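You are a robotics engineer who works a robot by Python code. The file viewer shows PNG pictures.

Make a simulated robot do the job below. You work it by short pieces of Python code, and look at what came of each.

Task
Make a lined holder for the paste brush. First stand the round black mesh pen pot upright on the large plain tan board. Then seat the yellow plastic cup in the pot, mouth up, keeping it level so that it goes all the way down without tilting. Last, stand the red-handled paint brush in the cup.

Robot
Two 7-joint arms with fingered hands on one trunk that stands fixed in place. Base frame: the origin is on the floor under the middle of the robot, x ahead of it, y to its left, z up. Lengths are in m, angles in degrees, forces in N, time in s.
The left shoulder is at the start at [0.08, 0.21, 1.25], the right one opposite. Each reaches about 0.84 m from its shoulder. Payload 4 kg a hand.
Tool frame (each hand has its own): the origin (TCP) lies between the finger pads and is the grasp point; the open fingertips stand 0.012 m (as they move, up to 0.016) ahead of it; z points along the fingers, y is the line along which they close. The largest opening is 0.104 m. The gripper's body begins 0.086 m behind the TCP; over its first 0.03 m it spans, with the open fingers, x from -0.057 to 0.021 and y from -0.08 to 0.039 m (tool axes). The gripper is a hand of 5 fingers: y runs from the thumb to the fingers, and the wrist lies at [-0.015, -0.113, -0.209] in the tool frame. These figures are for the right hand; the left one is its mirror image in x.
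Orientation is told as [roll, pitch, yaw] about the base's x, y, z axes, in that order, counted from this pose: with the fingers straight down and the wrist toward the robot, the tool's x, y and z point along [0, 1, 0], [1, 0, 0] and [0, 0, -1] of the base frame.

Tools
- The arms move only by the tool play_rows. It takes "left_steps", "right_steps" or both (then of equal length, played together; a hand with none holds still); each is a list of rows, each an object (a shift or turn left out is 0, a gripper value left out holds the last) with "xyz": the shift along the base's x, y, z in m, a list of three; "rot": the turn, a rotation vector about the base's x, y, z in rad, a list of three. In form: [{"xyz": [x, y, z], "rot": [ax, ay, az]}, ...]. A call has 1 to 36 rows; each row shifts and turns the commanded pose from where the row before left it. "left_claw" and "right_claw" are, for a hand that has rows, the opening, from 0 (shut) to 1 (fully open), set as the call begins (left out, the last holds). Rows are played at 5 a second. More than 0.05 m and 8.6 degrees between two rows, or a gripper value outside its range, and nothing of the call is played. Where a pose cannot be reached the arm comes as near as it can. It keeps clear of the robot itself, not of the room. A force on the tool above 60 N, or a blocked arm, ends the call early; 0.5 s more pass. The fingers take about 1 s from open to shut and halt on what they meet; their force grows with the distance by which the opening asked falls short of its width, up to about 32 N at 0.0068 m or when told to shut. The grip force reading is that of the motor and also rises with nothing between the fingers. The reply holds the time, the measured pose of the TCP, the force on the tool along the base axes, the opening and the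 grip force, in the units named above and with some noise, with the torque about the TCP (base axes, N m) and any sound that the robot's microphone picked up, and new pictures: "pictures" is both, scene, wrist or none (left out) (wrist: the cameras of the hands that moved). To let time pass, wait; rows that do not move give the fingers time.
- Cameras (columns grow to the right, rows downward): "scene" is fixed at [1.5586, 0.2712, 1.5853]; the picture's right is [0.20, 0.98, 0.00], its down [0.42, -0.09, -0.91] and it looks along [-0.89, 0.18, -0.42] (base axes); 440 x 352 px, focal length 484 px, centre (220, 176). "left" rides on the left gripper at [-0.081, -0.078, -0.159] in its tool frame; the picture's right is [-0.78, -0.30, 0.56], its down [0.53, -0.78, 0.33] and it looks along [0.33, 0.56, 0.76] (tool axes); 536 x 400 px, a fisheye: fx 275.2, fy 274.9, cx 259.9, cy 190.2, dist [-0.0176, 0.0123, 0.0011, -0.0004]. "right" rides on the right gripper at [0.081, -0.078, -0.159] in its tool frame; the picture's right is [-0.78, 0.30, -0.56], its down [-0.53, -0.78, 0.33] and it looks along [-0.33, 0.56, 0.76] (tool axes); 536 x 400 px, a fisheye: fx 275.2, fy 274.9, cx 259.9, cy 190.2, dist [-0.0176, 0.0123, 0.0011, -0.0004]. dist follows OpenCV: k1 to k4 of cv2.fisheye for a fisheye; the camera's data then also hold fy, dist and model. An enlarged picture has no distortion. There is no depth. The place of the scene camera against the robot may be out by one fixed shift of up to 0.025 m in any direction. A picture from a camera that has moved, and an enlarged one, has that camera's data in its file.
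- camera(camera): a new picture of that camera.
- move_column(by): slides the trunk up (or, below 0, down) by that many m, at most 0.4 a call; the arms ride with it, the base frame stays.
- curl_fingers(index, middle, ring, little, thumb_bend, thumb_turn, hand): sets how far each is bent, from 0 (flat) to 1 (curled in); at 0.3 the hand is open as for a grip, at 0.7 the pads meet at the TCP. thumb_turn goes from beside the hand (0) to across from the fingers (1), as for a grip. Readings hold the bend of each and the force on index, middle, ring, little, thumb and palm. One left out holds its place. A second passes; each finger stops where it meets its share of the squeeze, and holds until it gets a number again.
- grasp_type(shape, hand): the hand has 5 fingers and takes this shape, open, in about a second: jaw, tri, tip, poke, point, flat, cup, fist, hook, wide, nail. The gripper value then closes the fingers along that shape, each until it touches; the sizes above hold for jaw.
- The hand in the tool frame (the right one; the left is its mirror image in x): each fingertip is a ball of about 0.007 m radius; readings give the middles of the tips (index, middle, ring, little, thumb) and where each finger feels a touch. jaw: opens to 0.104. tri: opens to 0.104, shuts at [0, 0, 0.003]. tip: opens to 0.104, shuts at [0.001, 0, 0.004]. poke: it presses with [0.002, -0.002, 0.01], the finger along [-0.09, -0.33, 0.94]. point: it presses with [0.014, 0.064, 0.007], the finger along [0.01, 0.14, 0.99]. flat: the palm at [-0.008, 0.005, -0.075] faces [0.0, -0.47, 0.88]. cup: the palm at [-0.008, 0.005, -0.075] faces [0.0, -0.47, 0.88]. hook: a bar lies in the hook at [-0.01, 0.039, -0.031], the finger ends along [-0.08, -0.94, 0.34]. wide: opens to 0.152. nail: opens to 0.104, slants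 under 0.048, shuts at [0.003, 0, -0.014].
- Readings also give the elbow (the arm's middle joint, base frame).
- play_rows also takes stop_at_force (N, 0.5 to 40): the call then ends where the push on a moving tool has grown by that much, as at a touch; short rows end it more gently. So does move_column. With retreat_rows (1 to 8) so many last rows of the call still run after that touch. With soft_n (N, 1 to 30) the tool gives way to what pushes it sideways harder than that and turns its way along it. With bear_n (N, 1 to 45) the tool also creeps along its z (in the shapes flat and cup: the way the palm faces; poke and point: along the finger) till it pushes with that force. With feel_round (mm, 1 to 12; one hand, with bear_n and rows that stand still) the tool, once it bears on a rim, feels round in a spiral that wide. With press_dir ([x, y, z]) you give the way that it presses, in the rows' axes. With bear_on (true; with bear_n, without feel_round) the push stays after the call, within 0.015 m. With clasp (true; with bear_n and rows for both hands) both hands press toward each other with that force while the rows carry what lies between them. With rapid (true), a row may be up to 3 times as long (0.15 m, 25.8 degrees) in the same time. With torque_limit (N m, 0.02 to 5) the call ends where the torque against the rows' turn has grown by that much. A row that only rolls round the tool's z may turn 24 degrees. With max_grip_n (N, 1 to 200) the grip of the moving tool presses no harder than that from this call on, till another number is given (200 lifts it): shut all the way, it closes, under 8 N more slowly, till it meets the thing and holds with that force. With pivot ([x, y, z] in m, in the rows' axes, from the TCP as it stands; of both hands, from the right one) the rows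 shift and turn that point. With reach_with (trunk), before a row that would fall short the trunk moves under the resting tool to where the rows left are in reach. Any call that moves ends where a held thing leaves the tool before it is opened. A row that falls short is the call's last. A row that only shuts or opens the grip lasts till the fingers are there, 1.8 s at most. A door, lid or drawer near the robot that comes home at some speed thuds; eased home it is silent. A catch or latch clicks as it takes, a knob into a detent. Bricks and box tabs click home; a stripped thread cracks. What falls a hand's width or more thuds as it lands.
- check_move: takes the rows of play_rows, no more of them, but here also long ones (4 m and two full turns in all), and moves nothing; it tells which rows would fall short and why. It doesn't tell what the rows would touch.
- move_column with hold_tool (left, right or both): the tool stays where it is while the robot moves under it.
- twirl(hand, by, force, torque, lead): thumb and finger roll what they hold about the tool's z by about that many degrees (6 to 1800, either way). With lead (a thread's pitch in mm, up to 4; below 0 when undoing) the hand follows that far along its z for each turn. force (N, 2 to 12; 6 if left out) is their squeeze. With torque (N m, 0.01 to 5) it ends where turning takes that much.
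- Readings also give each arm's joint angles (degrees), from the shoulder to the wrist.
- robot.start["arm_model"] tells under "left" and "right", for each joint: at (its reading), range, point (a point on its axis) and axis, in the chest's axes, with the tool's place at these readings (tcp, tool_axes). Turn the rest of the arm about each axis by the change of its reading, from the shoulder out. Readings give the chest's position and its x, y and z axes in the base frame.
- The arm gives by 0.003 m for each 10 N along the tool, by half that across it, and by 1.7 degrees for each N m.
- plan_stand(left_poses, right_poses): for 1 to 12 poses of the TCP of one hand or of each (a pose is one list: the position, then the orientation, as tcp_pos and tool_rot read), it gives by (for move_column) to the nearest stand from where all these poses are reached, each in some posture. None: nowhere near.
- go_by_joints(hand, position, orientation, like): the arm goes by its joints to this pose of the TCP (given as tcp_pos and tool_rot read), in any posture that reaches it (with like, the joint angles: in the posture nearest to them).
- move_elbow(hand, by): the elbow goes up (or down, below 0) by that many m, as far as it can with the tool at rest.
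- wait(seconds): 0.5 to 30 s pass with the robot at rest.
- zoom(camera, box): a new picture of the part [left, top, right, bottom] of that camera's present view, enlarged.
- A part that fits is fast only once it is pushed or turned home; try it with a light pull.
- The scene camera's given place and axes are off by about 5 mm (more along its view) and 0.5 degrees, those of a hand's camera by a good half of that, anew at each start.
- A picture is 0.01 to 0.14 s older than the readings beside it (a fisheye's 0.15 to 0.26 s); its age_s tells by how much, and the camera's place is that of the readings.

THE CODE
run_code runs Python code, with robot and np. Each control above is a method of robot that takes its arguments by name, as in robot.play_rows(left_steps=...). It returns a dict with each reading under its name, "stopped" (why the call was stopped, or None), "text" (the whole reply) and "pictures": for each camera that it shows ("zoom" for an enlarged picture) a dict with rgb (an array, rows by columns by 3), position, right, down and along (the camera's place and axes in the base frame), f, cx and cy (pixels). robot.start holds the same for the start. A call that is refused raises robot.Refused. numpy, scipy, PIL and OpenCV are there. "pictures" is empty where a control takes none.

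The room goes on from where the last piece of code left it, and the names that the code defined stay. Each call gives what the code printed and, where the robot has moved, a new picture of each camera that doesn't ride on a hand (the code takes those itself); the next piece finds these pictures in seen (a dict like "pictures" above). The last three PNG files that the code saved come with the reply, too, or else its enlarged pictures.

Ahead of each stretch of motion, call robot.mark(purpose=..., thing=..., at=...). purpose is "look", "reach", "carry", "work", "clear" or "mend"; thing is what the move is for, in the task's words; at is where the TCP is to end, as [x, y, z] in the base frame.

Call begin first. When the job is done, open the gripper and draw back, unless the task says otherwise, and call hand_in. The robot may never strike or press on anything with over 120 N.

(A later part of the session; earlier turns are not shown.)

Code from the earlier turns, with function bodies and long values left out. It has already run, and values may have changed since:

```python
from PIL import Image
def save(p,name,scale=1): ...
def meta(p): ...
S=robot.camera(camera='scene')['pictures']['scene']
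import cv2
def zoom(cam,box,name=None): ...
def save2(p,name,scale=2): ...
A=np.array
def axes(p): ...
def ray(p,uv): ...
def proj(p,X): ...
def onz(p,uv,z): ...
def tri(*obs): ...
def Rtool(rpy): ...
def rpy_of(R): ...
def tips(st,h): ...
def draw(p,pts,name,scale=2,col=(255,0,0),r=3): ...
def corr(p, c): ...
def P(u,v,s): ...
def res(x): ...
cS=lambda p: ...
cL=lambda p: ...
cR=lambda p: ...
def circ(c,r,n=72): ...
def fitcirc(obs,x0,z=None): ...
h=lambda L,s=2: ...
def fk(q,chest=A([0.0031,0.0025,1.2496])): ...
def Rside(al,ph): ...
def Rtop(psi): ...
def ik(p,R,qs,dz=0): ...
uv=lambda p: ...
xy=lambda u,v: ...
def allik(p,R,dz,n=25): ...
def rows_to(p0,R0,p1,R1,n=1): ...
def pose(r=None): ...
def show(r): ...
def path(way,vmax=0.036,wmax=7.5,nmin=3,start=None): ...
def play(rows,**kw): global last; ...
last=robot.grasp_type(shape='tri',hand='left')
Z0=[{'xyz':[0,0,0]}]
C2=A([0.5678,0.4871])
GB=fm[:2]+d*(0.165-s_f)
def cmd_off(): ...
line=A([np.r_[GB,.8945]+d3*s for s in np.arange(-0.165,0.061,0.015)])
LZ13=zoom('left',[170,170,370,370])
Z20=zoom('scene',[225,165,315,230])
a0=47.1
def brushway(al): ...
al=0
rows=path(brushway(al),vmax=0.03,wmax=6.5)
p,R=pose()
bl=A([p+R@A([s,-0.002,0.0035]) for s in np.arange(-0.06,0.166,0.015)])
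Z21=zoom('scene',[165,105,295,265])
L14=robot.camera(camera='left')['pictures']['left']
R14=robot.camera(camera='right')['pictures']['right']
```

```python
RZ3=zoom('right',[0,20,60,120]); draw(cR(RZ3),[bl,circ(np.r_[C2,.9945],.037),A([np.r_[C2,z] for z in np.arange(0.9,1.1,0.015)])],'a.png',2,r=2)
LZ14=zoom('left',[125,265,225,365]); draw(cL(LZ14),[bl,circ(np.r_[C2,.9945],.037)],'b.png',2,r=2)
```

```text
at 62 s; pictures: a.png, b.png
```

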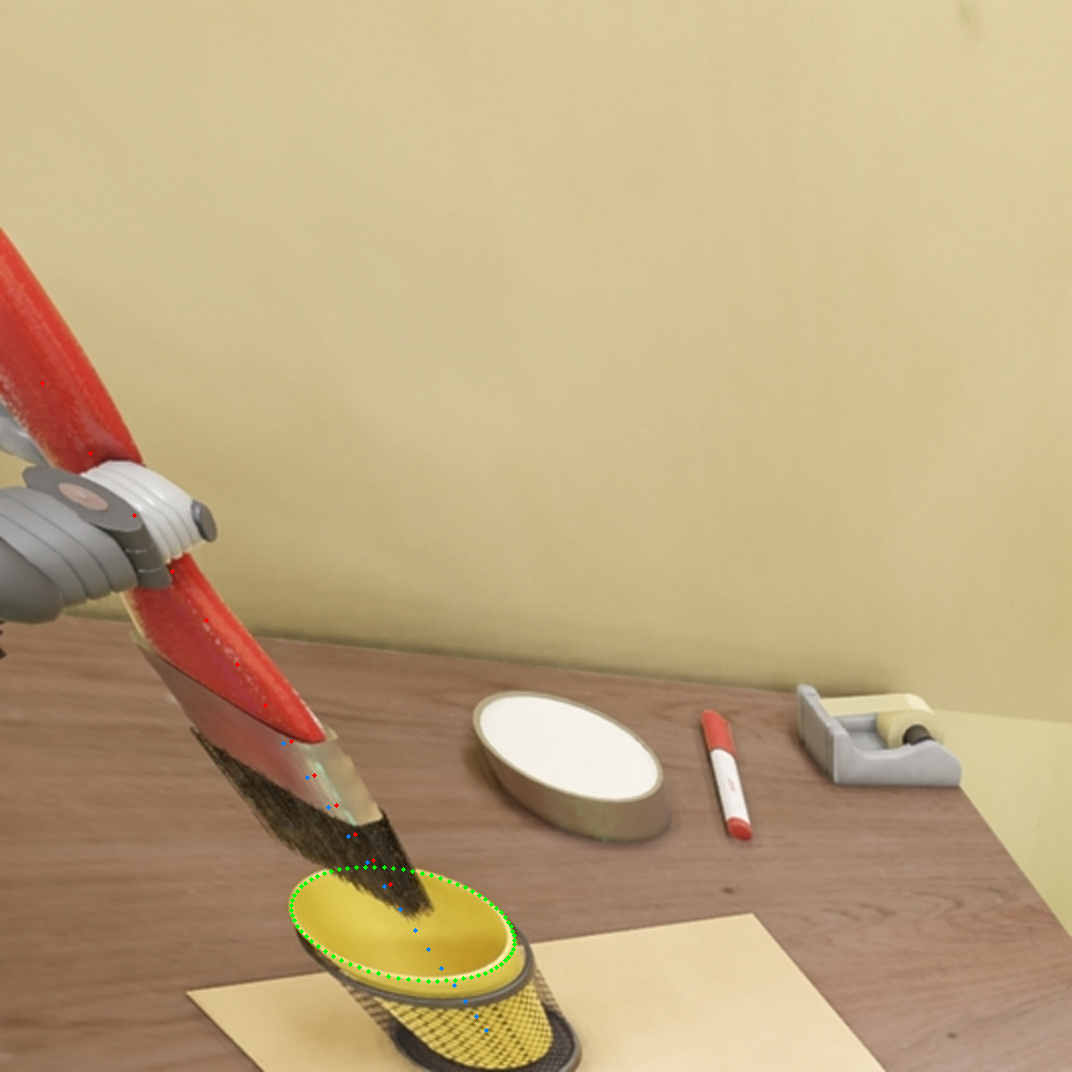

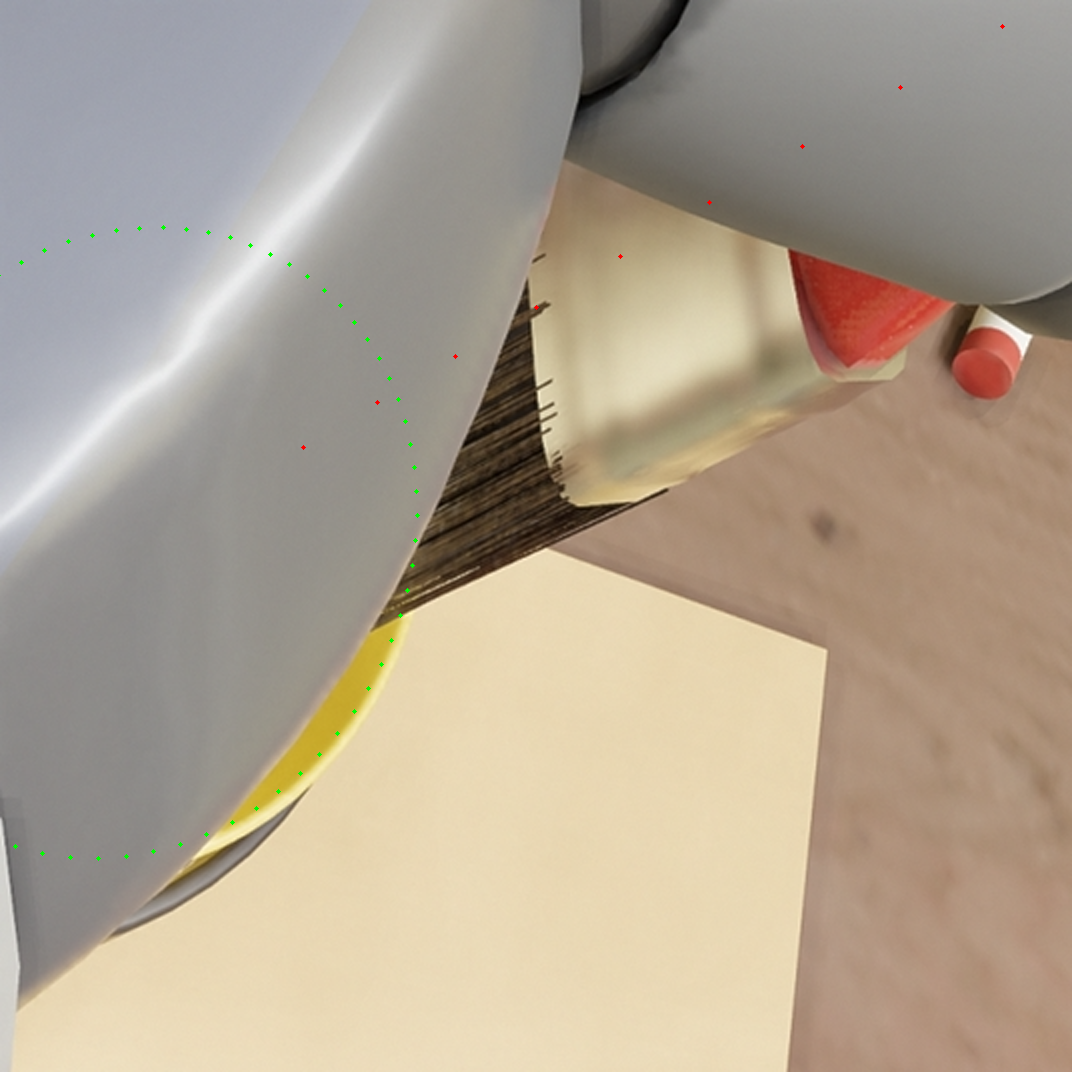

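```python
p,R=pose()
play(path([(A([0.5662,0.4885,1.112]),Rside(0,0))],vmax=0.016))
if not last['stopped']:
    play([{'xyz':[0,0,-0.004]}]*15,stop_at_force=3.0)
print(last['left_fingertips'],last['left_touch'])
p,R=pose(); print('tip z',p[2]-0.161)
Z22=zoom('scene',[170,150,290,265]); draw(cS(Z22),[circ(np.r_[C2,.9945],.037),circ(np.r_[C2,.8955],.0287)],'a.png',3,r=2)
RZ4=zoom('right',[0,50,60,140]); draw(cR(RZ4),[circ(np.r_[C2,.9945],.037)],'b.png',2,r=2)
```

```text
stopped: None
  time_s 63.6
  left_tcp_pos [0.5679, 0.487, 1.1111]
  left_tool_rot [-90.0, 0.0, 90.1]
  left_force [-0.4, 0.1, -0.7]
  left_moment [-0.06, -0.01, -0.01]
  left_finger_gap 0.0174
  left_grip_force 17.8
  left_finger forces [10.3, 7.5, 0.1, 0.0, 17.7, 0.0]
  left_joint angles [49.0, 15.2, -21.7, 99.9, -21.2, -26.3, 114.8]
  left_elbow [0.1145, 0.2617, 0.9551]
  chest position [0.0032, 0.0018, 1.2508]
chest axes: [[1.0, 0.0, -0.0025], [0.0, 1.0, -0.0009], [0.0025, 0.0009, 1.0]]
  > left joints allow a turn about the tool's z of: [20.0, -160.0]
stopped: stopped in row 14 (left hand): the force on the tool changed by as much as was asked; the commanded pose now lies on the row's line, as far along as the tool got
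  time_s 66.9
  left_tcp_pos [0.5681, 0.4879, 1.065]
  left_tool_rot [-90.0, 0.0, 90.1]
  left_force [-0.6, 0.6, 0.5]
  left_moment [-0.02, 0.02, 0.0]
  left_finger_gap 0.0174
  left_grip_force 18.2
  left_finger forces [10.7, 7.5, 0.1, 0.1, 18.1, 0.0]
  left_joint angles [45.3, 11.2, -17.3, 94.4, -30.4, -17.6, 122.4]
  left_elbow [0.1054, 0.2406, 0.9549]
  chest position [0.0034, 0.0018, 1.2507]
stopped in row 14 (left hand): the force on the tool changed by as much as was asked; the commanded pose now lies on the row's line, as far along as the tool got
  > left joints allow a turn about the tool's z of: [10.0, -150.0]
  > stopped in row 14 (left hand): the force on the tool changed by as much as was asked; the commanded pose now lies on the row's line, as far along as the tool got
[[-0.0076, 0.0148, 0.0036], [0.0086, 0.0144, 0.0036], [0.0246, -0.0053, -0.0651], [0.0374, -0.0055, -0.0712], [0.0006, -0.0197, 0.0027]] [[-0.0087, 0.0108, 0.0043], [0.0095, 0.0102, 0.0032], None, None, [-0.0011, -0.0156, 0.0037]]
tip z 0.9039999999999999
at 67 s; pictures: scene, a.png, b.png
```

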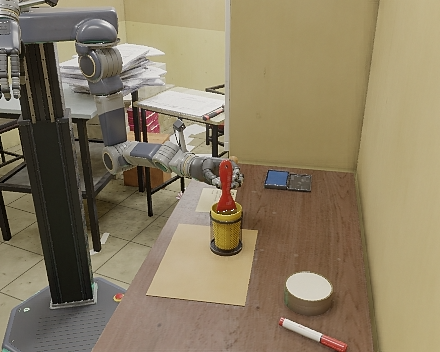

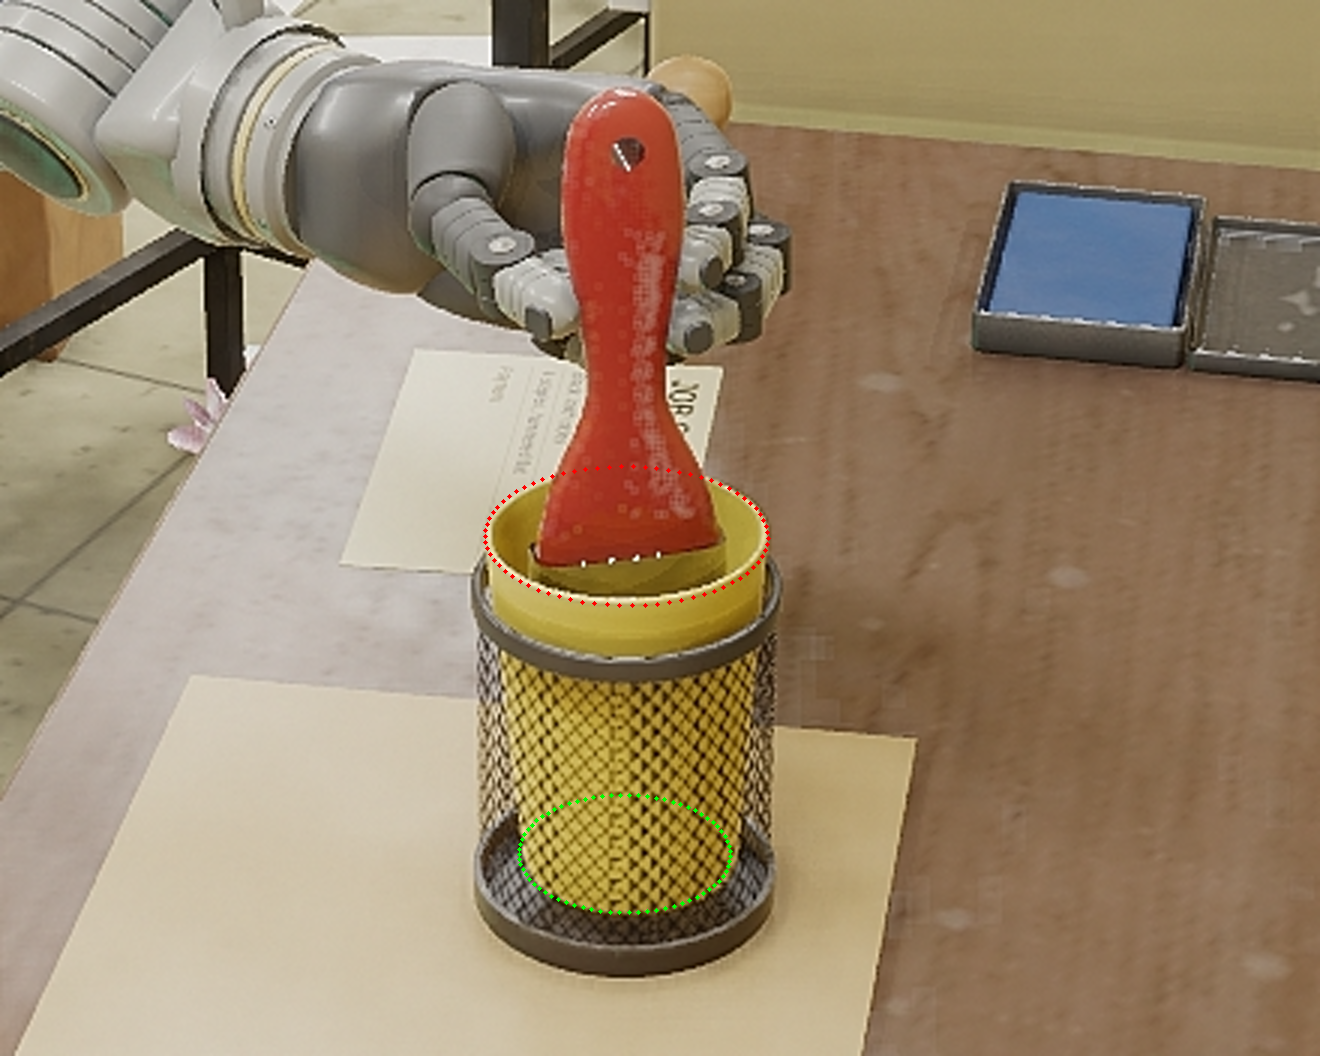

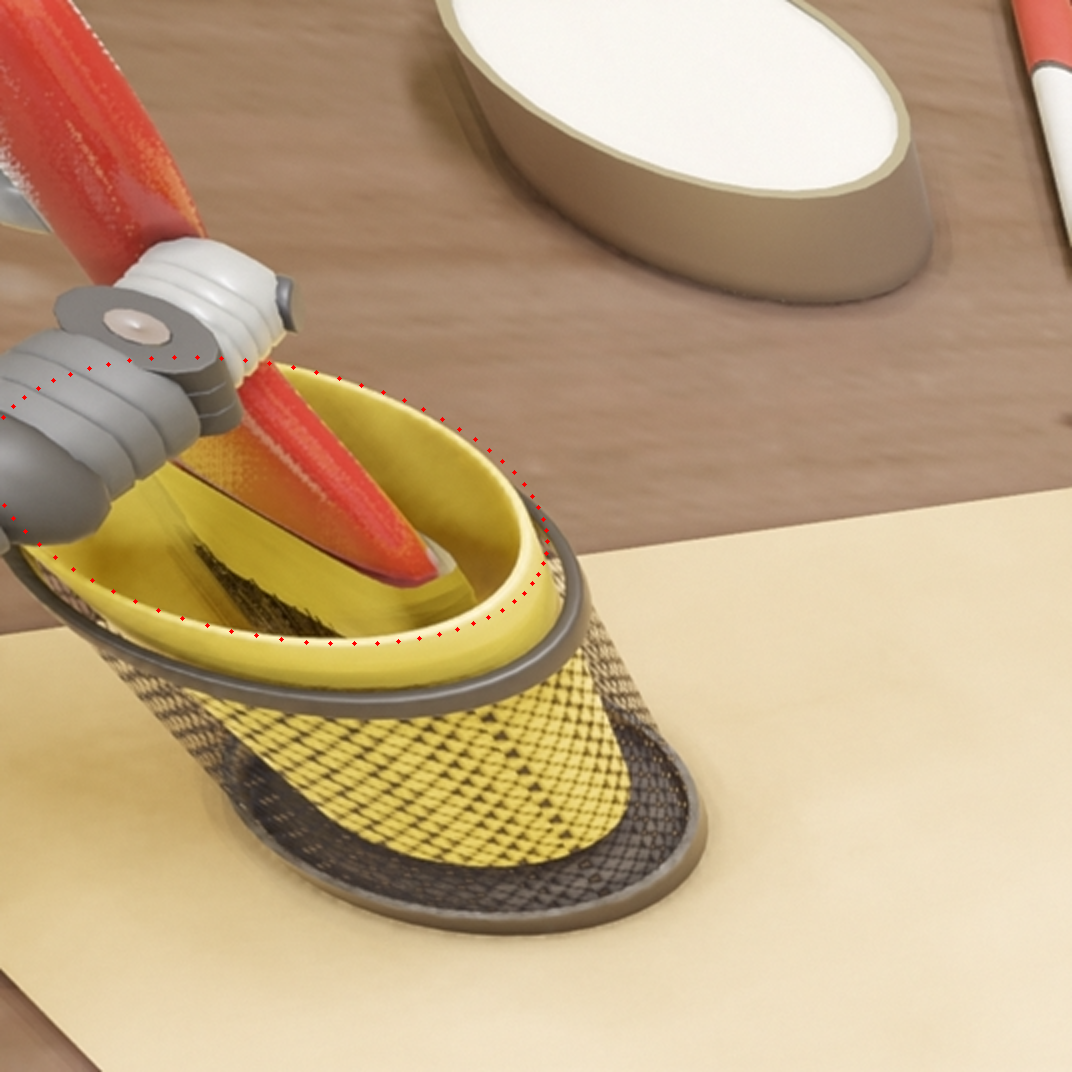

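```python
p,R=pose()
E=p+A([-0.105,-0.01,0.075])
rows=path([(p+A([-0.05,0,0.012]),R),(E,Rside(0,12))],vmax=0.022)
print(robot.check_move(left_steps=rows)['text'])
robot.mark(purpose='clear',thing='red-handled paint brush',at=E.tolist())
play(Z0*3,left_claw=0.75)
Z23=zoom('scene',[170,150,290,265]); save(Z23,'c.png',2)
if not last['stopped'] or 'left the tool' not in last['stopped']:
    play(rows,left_claw=1.0)
Z24=zoom('scene',[170,145,290,265]); draw(cS(Z24),[circ(np.r_[C2,.9945],.037),circ(np.r_[C2,.8955],.0287)],'a.png',3,r=1)
L15=robot.camera(camera='left')['pictures']['left']; save(L15,'b.png',2)
```

```text
every row is in reach
left fingertips at the last pose, as now bent (base frame): [[0.468, 0.493, 1.146], [0.464, 0.492, 1.13], [0.393, 0.473, 1.128], [0.385, 0.473, 1.118], [0.465, 0.458, 1.139]]
stopped: None
  time_s 68.7
  left_tcp_pos [0.5676, 0.4878, 1.0649]
  left_tool_rot [-90.1, 0.0, 90.1]
  left_force [0.4, 0.2, -0.2]
  left_moment [-0.02, 0.01, 0.02]
  left_finger_gap 0.0772
  left_grip_force 0.0
  left_finger forces [0.0, 0.0, 0.0, 0.0, 0.1, 0.0]
  left_joint angles [45.3, 11.1, -17.2, 94.4, -30.5, -17.5, 122.5]
  left_elbow [0.1054, 0.2406, 0.9549]
  chest position [0.0031, 0.0017, 1.2508]
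chest axes: [[1.0, 0.0, -0.0024], [0.0, 1.0, -0.0009], [0.0024, 0.0009, 1.0]]
  > left joints allow a turn about the tool's z of: [10.0, -150.0]
stopped: None
  time_s 71.0
  left_tcp_pos [0.4614, 0.4781, 1.1404]
  left_tool_rot [-78.2, -0.1, 90.1]
  left_force [0.7, -0.4, 0.5]
  left_moment [0.0, -0.04, 0.0]
  left_finger_gap 0.1041
  left_grip_force 0.2
  left_finger forces [0.0, 0.1, 0.0, 0.0, 0.0, 0.0]
  left_joint angles [60.5, 8.3, -19.7, 124.5, 4.7, -51.6, 82.0]
  left_elbow [0.0861, 0.2358, 0.9523]
  chest position [0.0028, 0.0017, 1.2508]
chest axes: [[1.0, 0.0, -0.0022], [0.0, 1.0, -0.0009], [0.0022, 0.0009, 1.0]]
  > left joints allow a turn about the tool's z of: [20.0, -100.0]
at 71 s; pictures: scene, c.png, a.png, b.png
```

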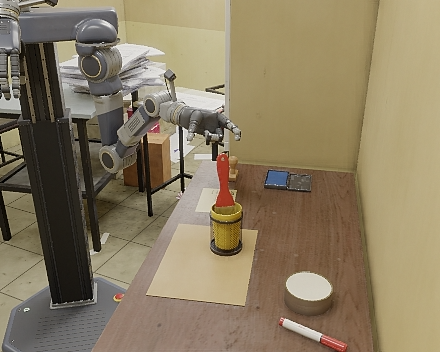

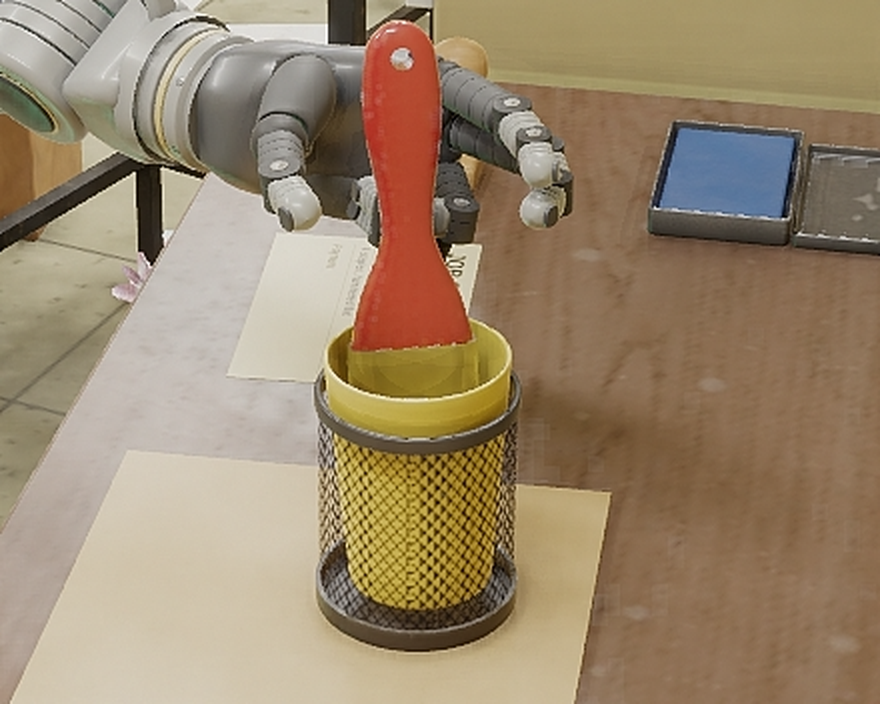

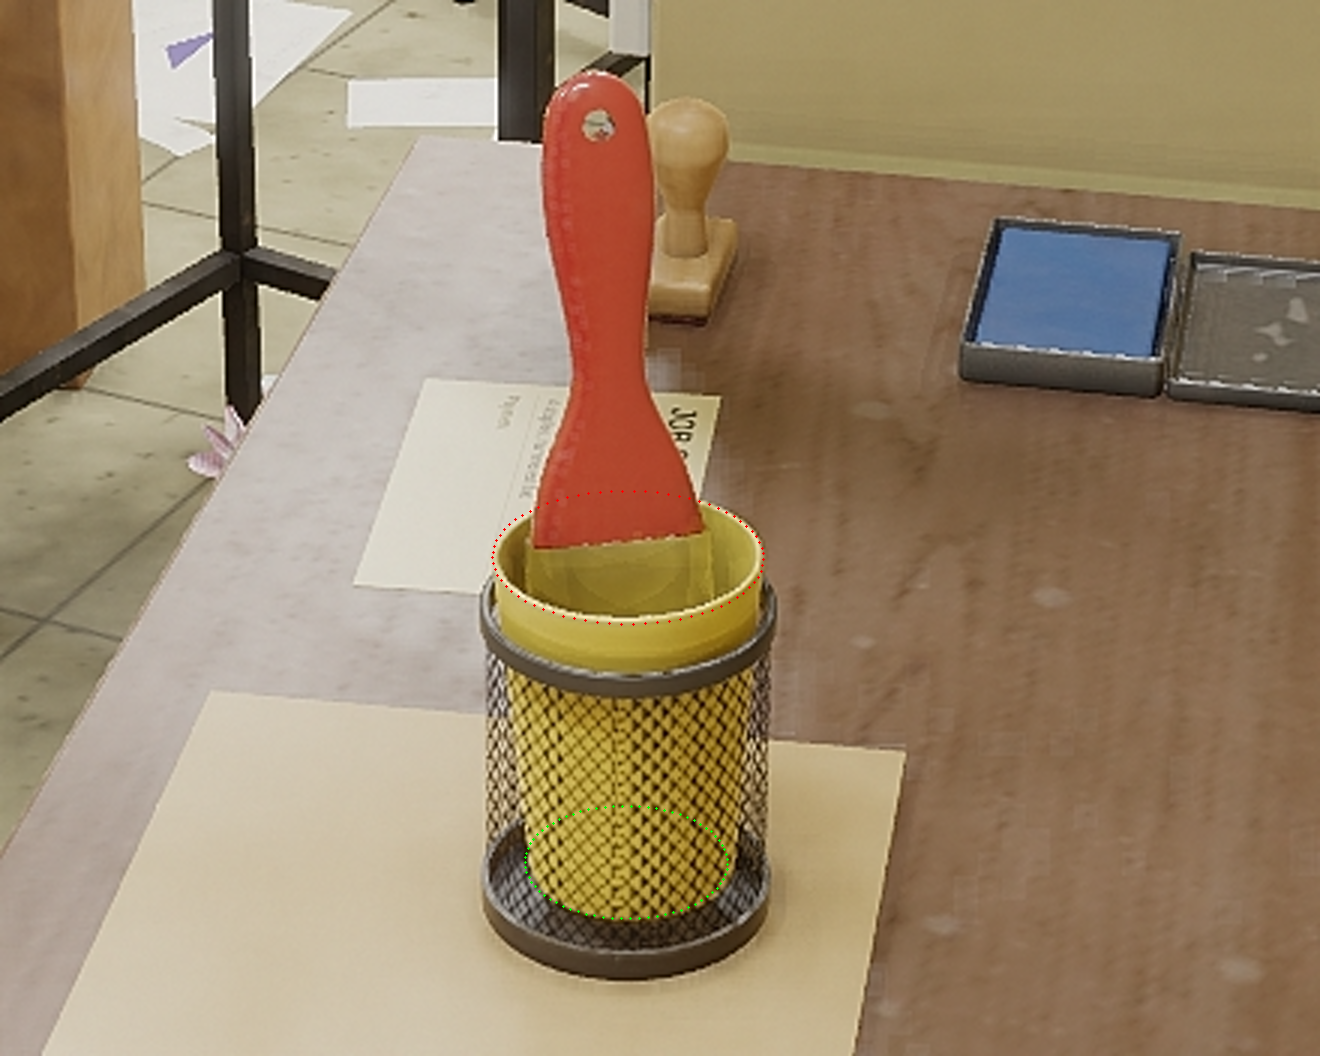

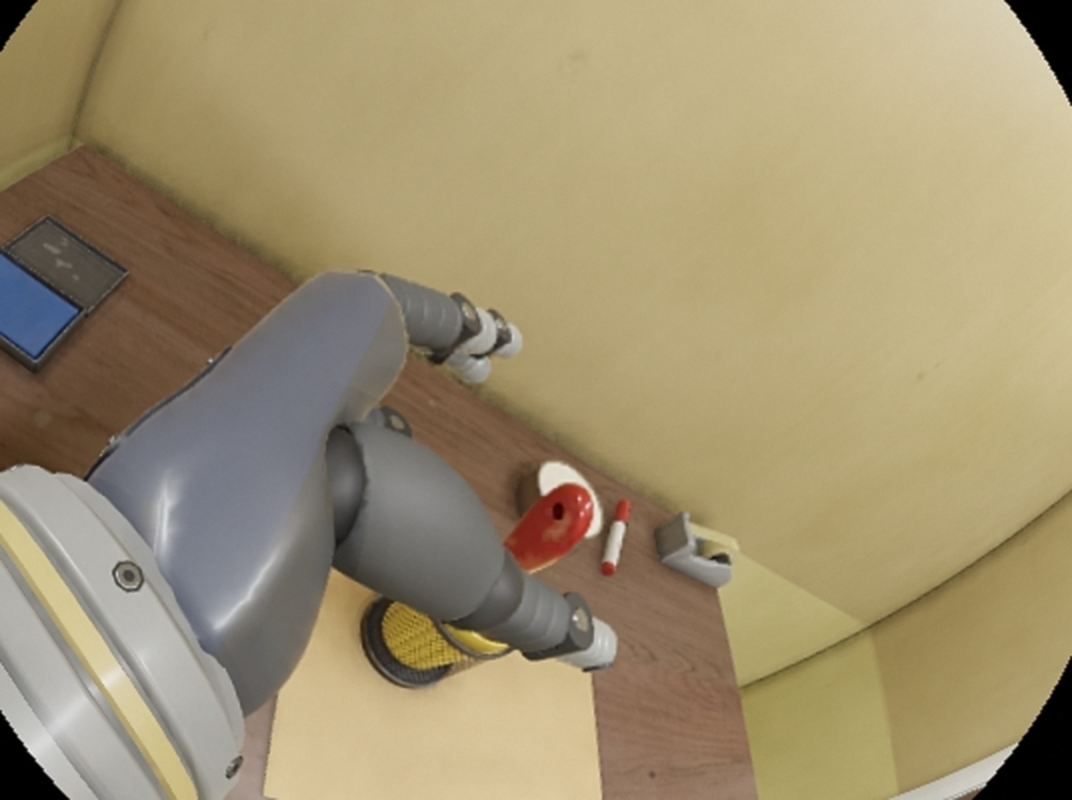

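```python
hx,e=tri((cS(Z24),P(598,125,3)),(cL(L15),P(558,511,2))); print('hole',hx,e,'lean',np.degrees(np.arctan2(np.linalg.norm(hx[:2]-[0.569,0.488]),hx[2]-0.901)))
print('tip-to-handle',np.linalg.norm(tips(last,'left')-hx,axis=1))
S2=robot.camera(camera='scene')['pictures']['scene']
Image.fromarray(np.hstack([cv2.resize(S['rgb'][130:,90:],None,fx=2,fy=2),cv2.resize(S2['rgb'][130:,90:],None,fx=2,fy=2)])).save('a.png')
Z25=zoom('scene',[185,180,270,260]); draw(cS(Z25),[circ(np.r_[C2,.9945],.037),circ(np.r_[C2,.8955],.0287)],'b.png',3,r=2)
RZ5=zoom('right',[0,50,60,140]); draw(cR(RZ5),[circ(np.r_[C2,.9945],.037),circ(np.r_[C2,.8955],.0287)],'c.png',2,r=2)
```

```text
hole [0.5209 0.4887 1.1022] [0.0001, 0.0001] lean 13.452941301517184
tip-to-handle [0.086  0.0797 0.1226 0.1283 0.0984]
at 71 s; pictures: a.png, b.png, c.png
```

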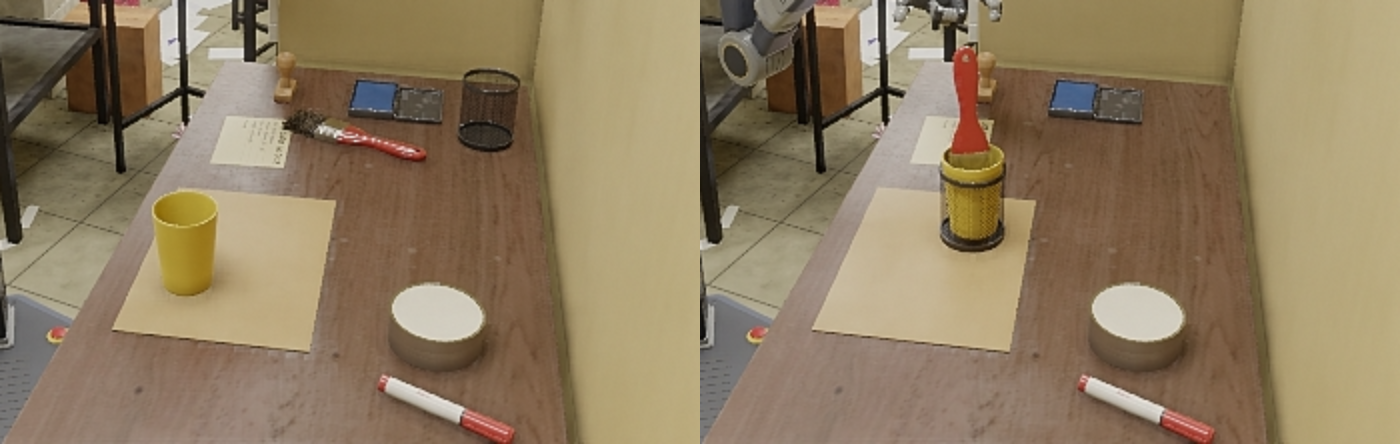

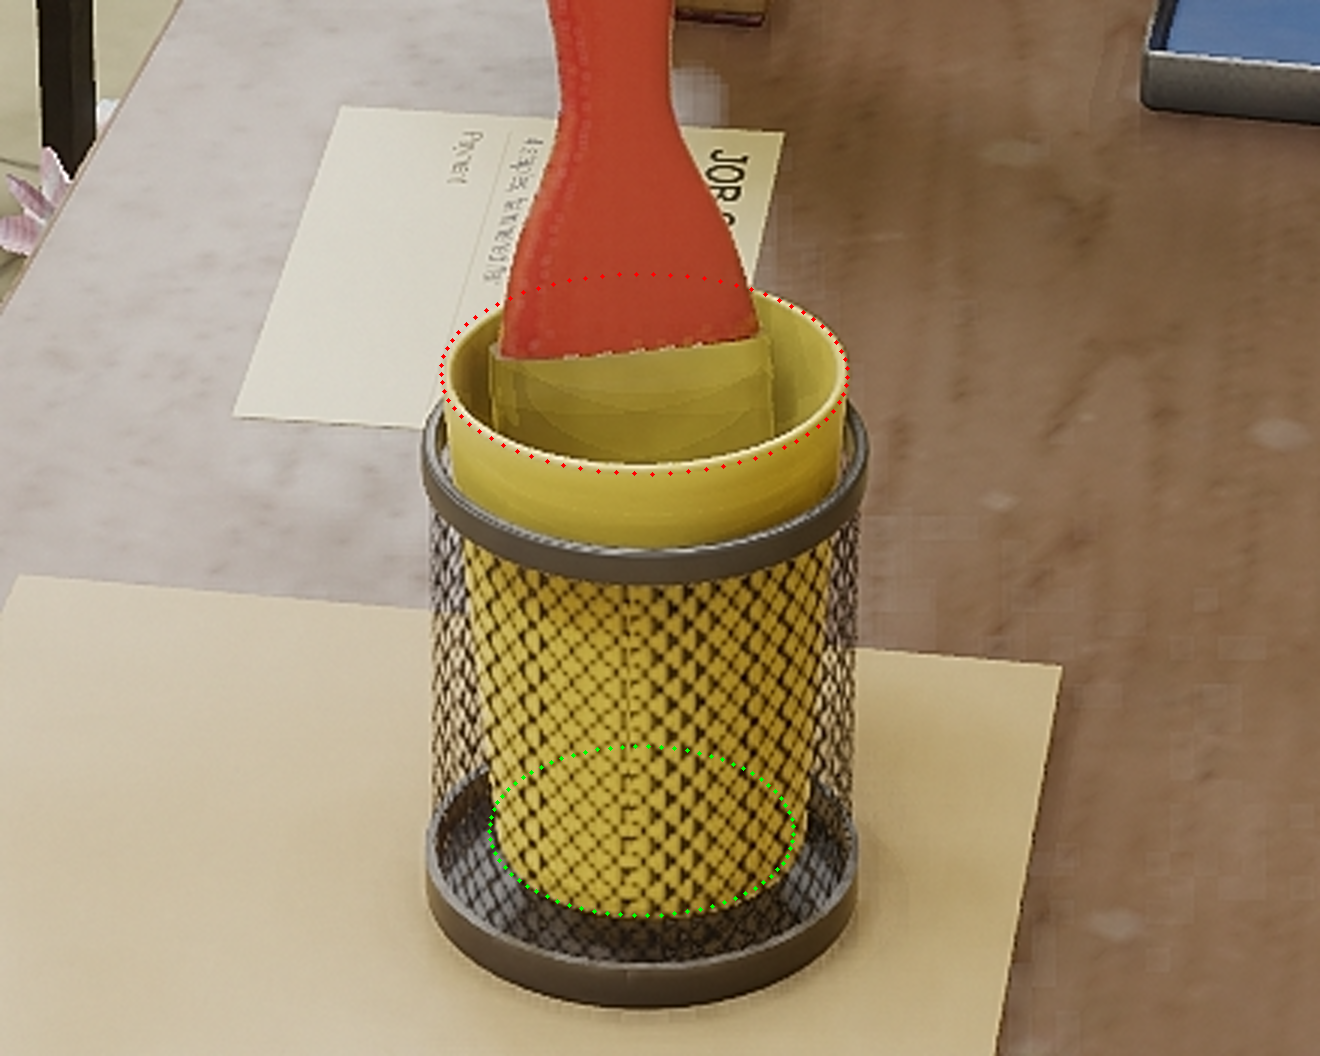

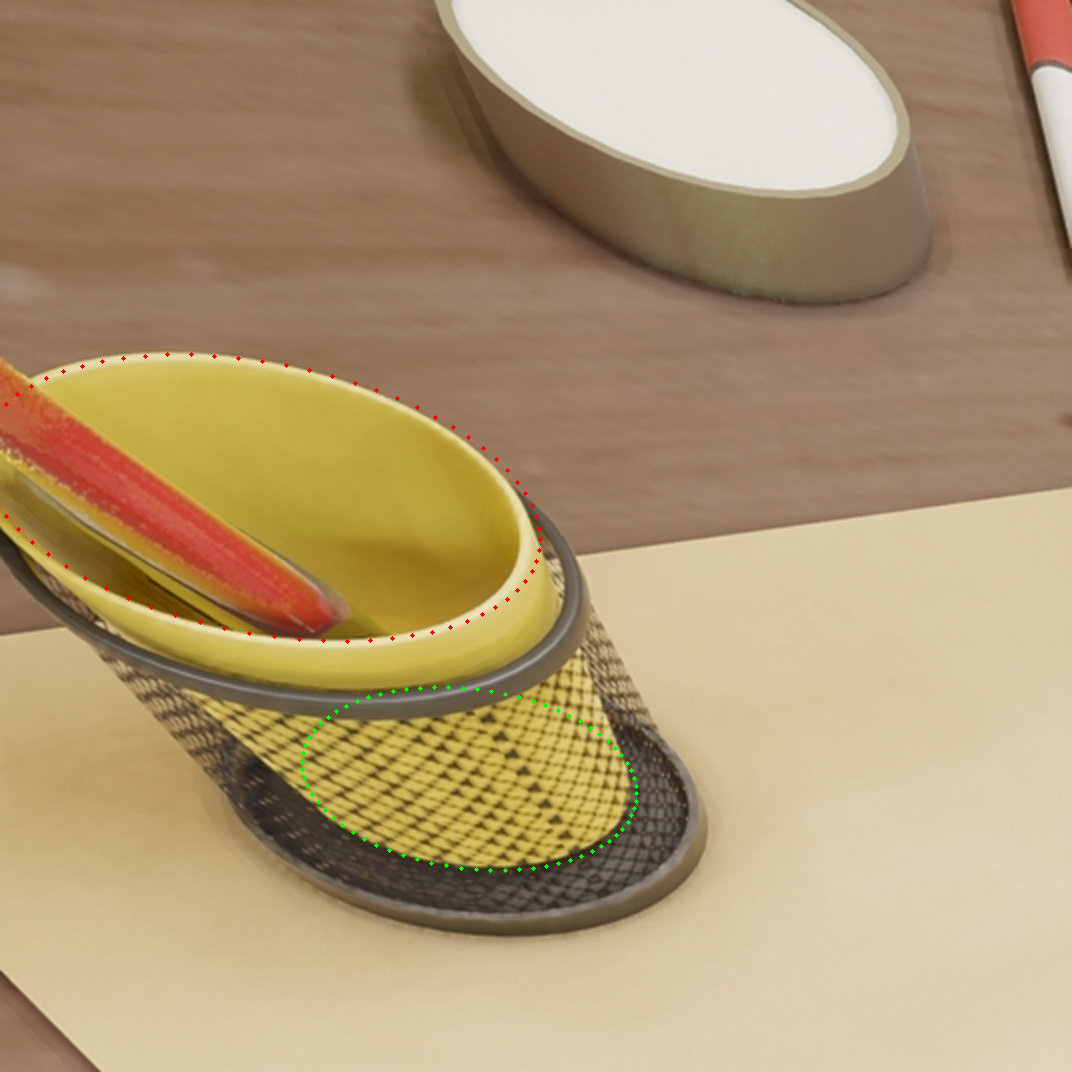

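Request:
hand_in()

```text
Handed in.
```

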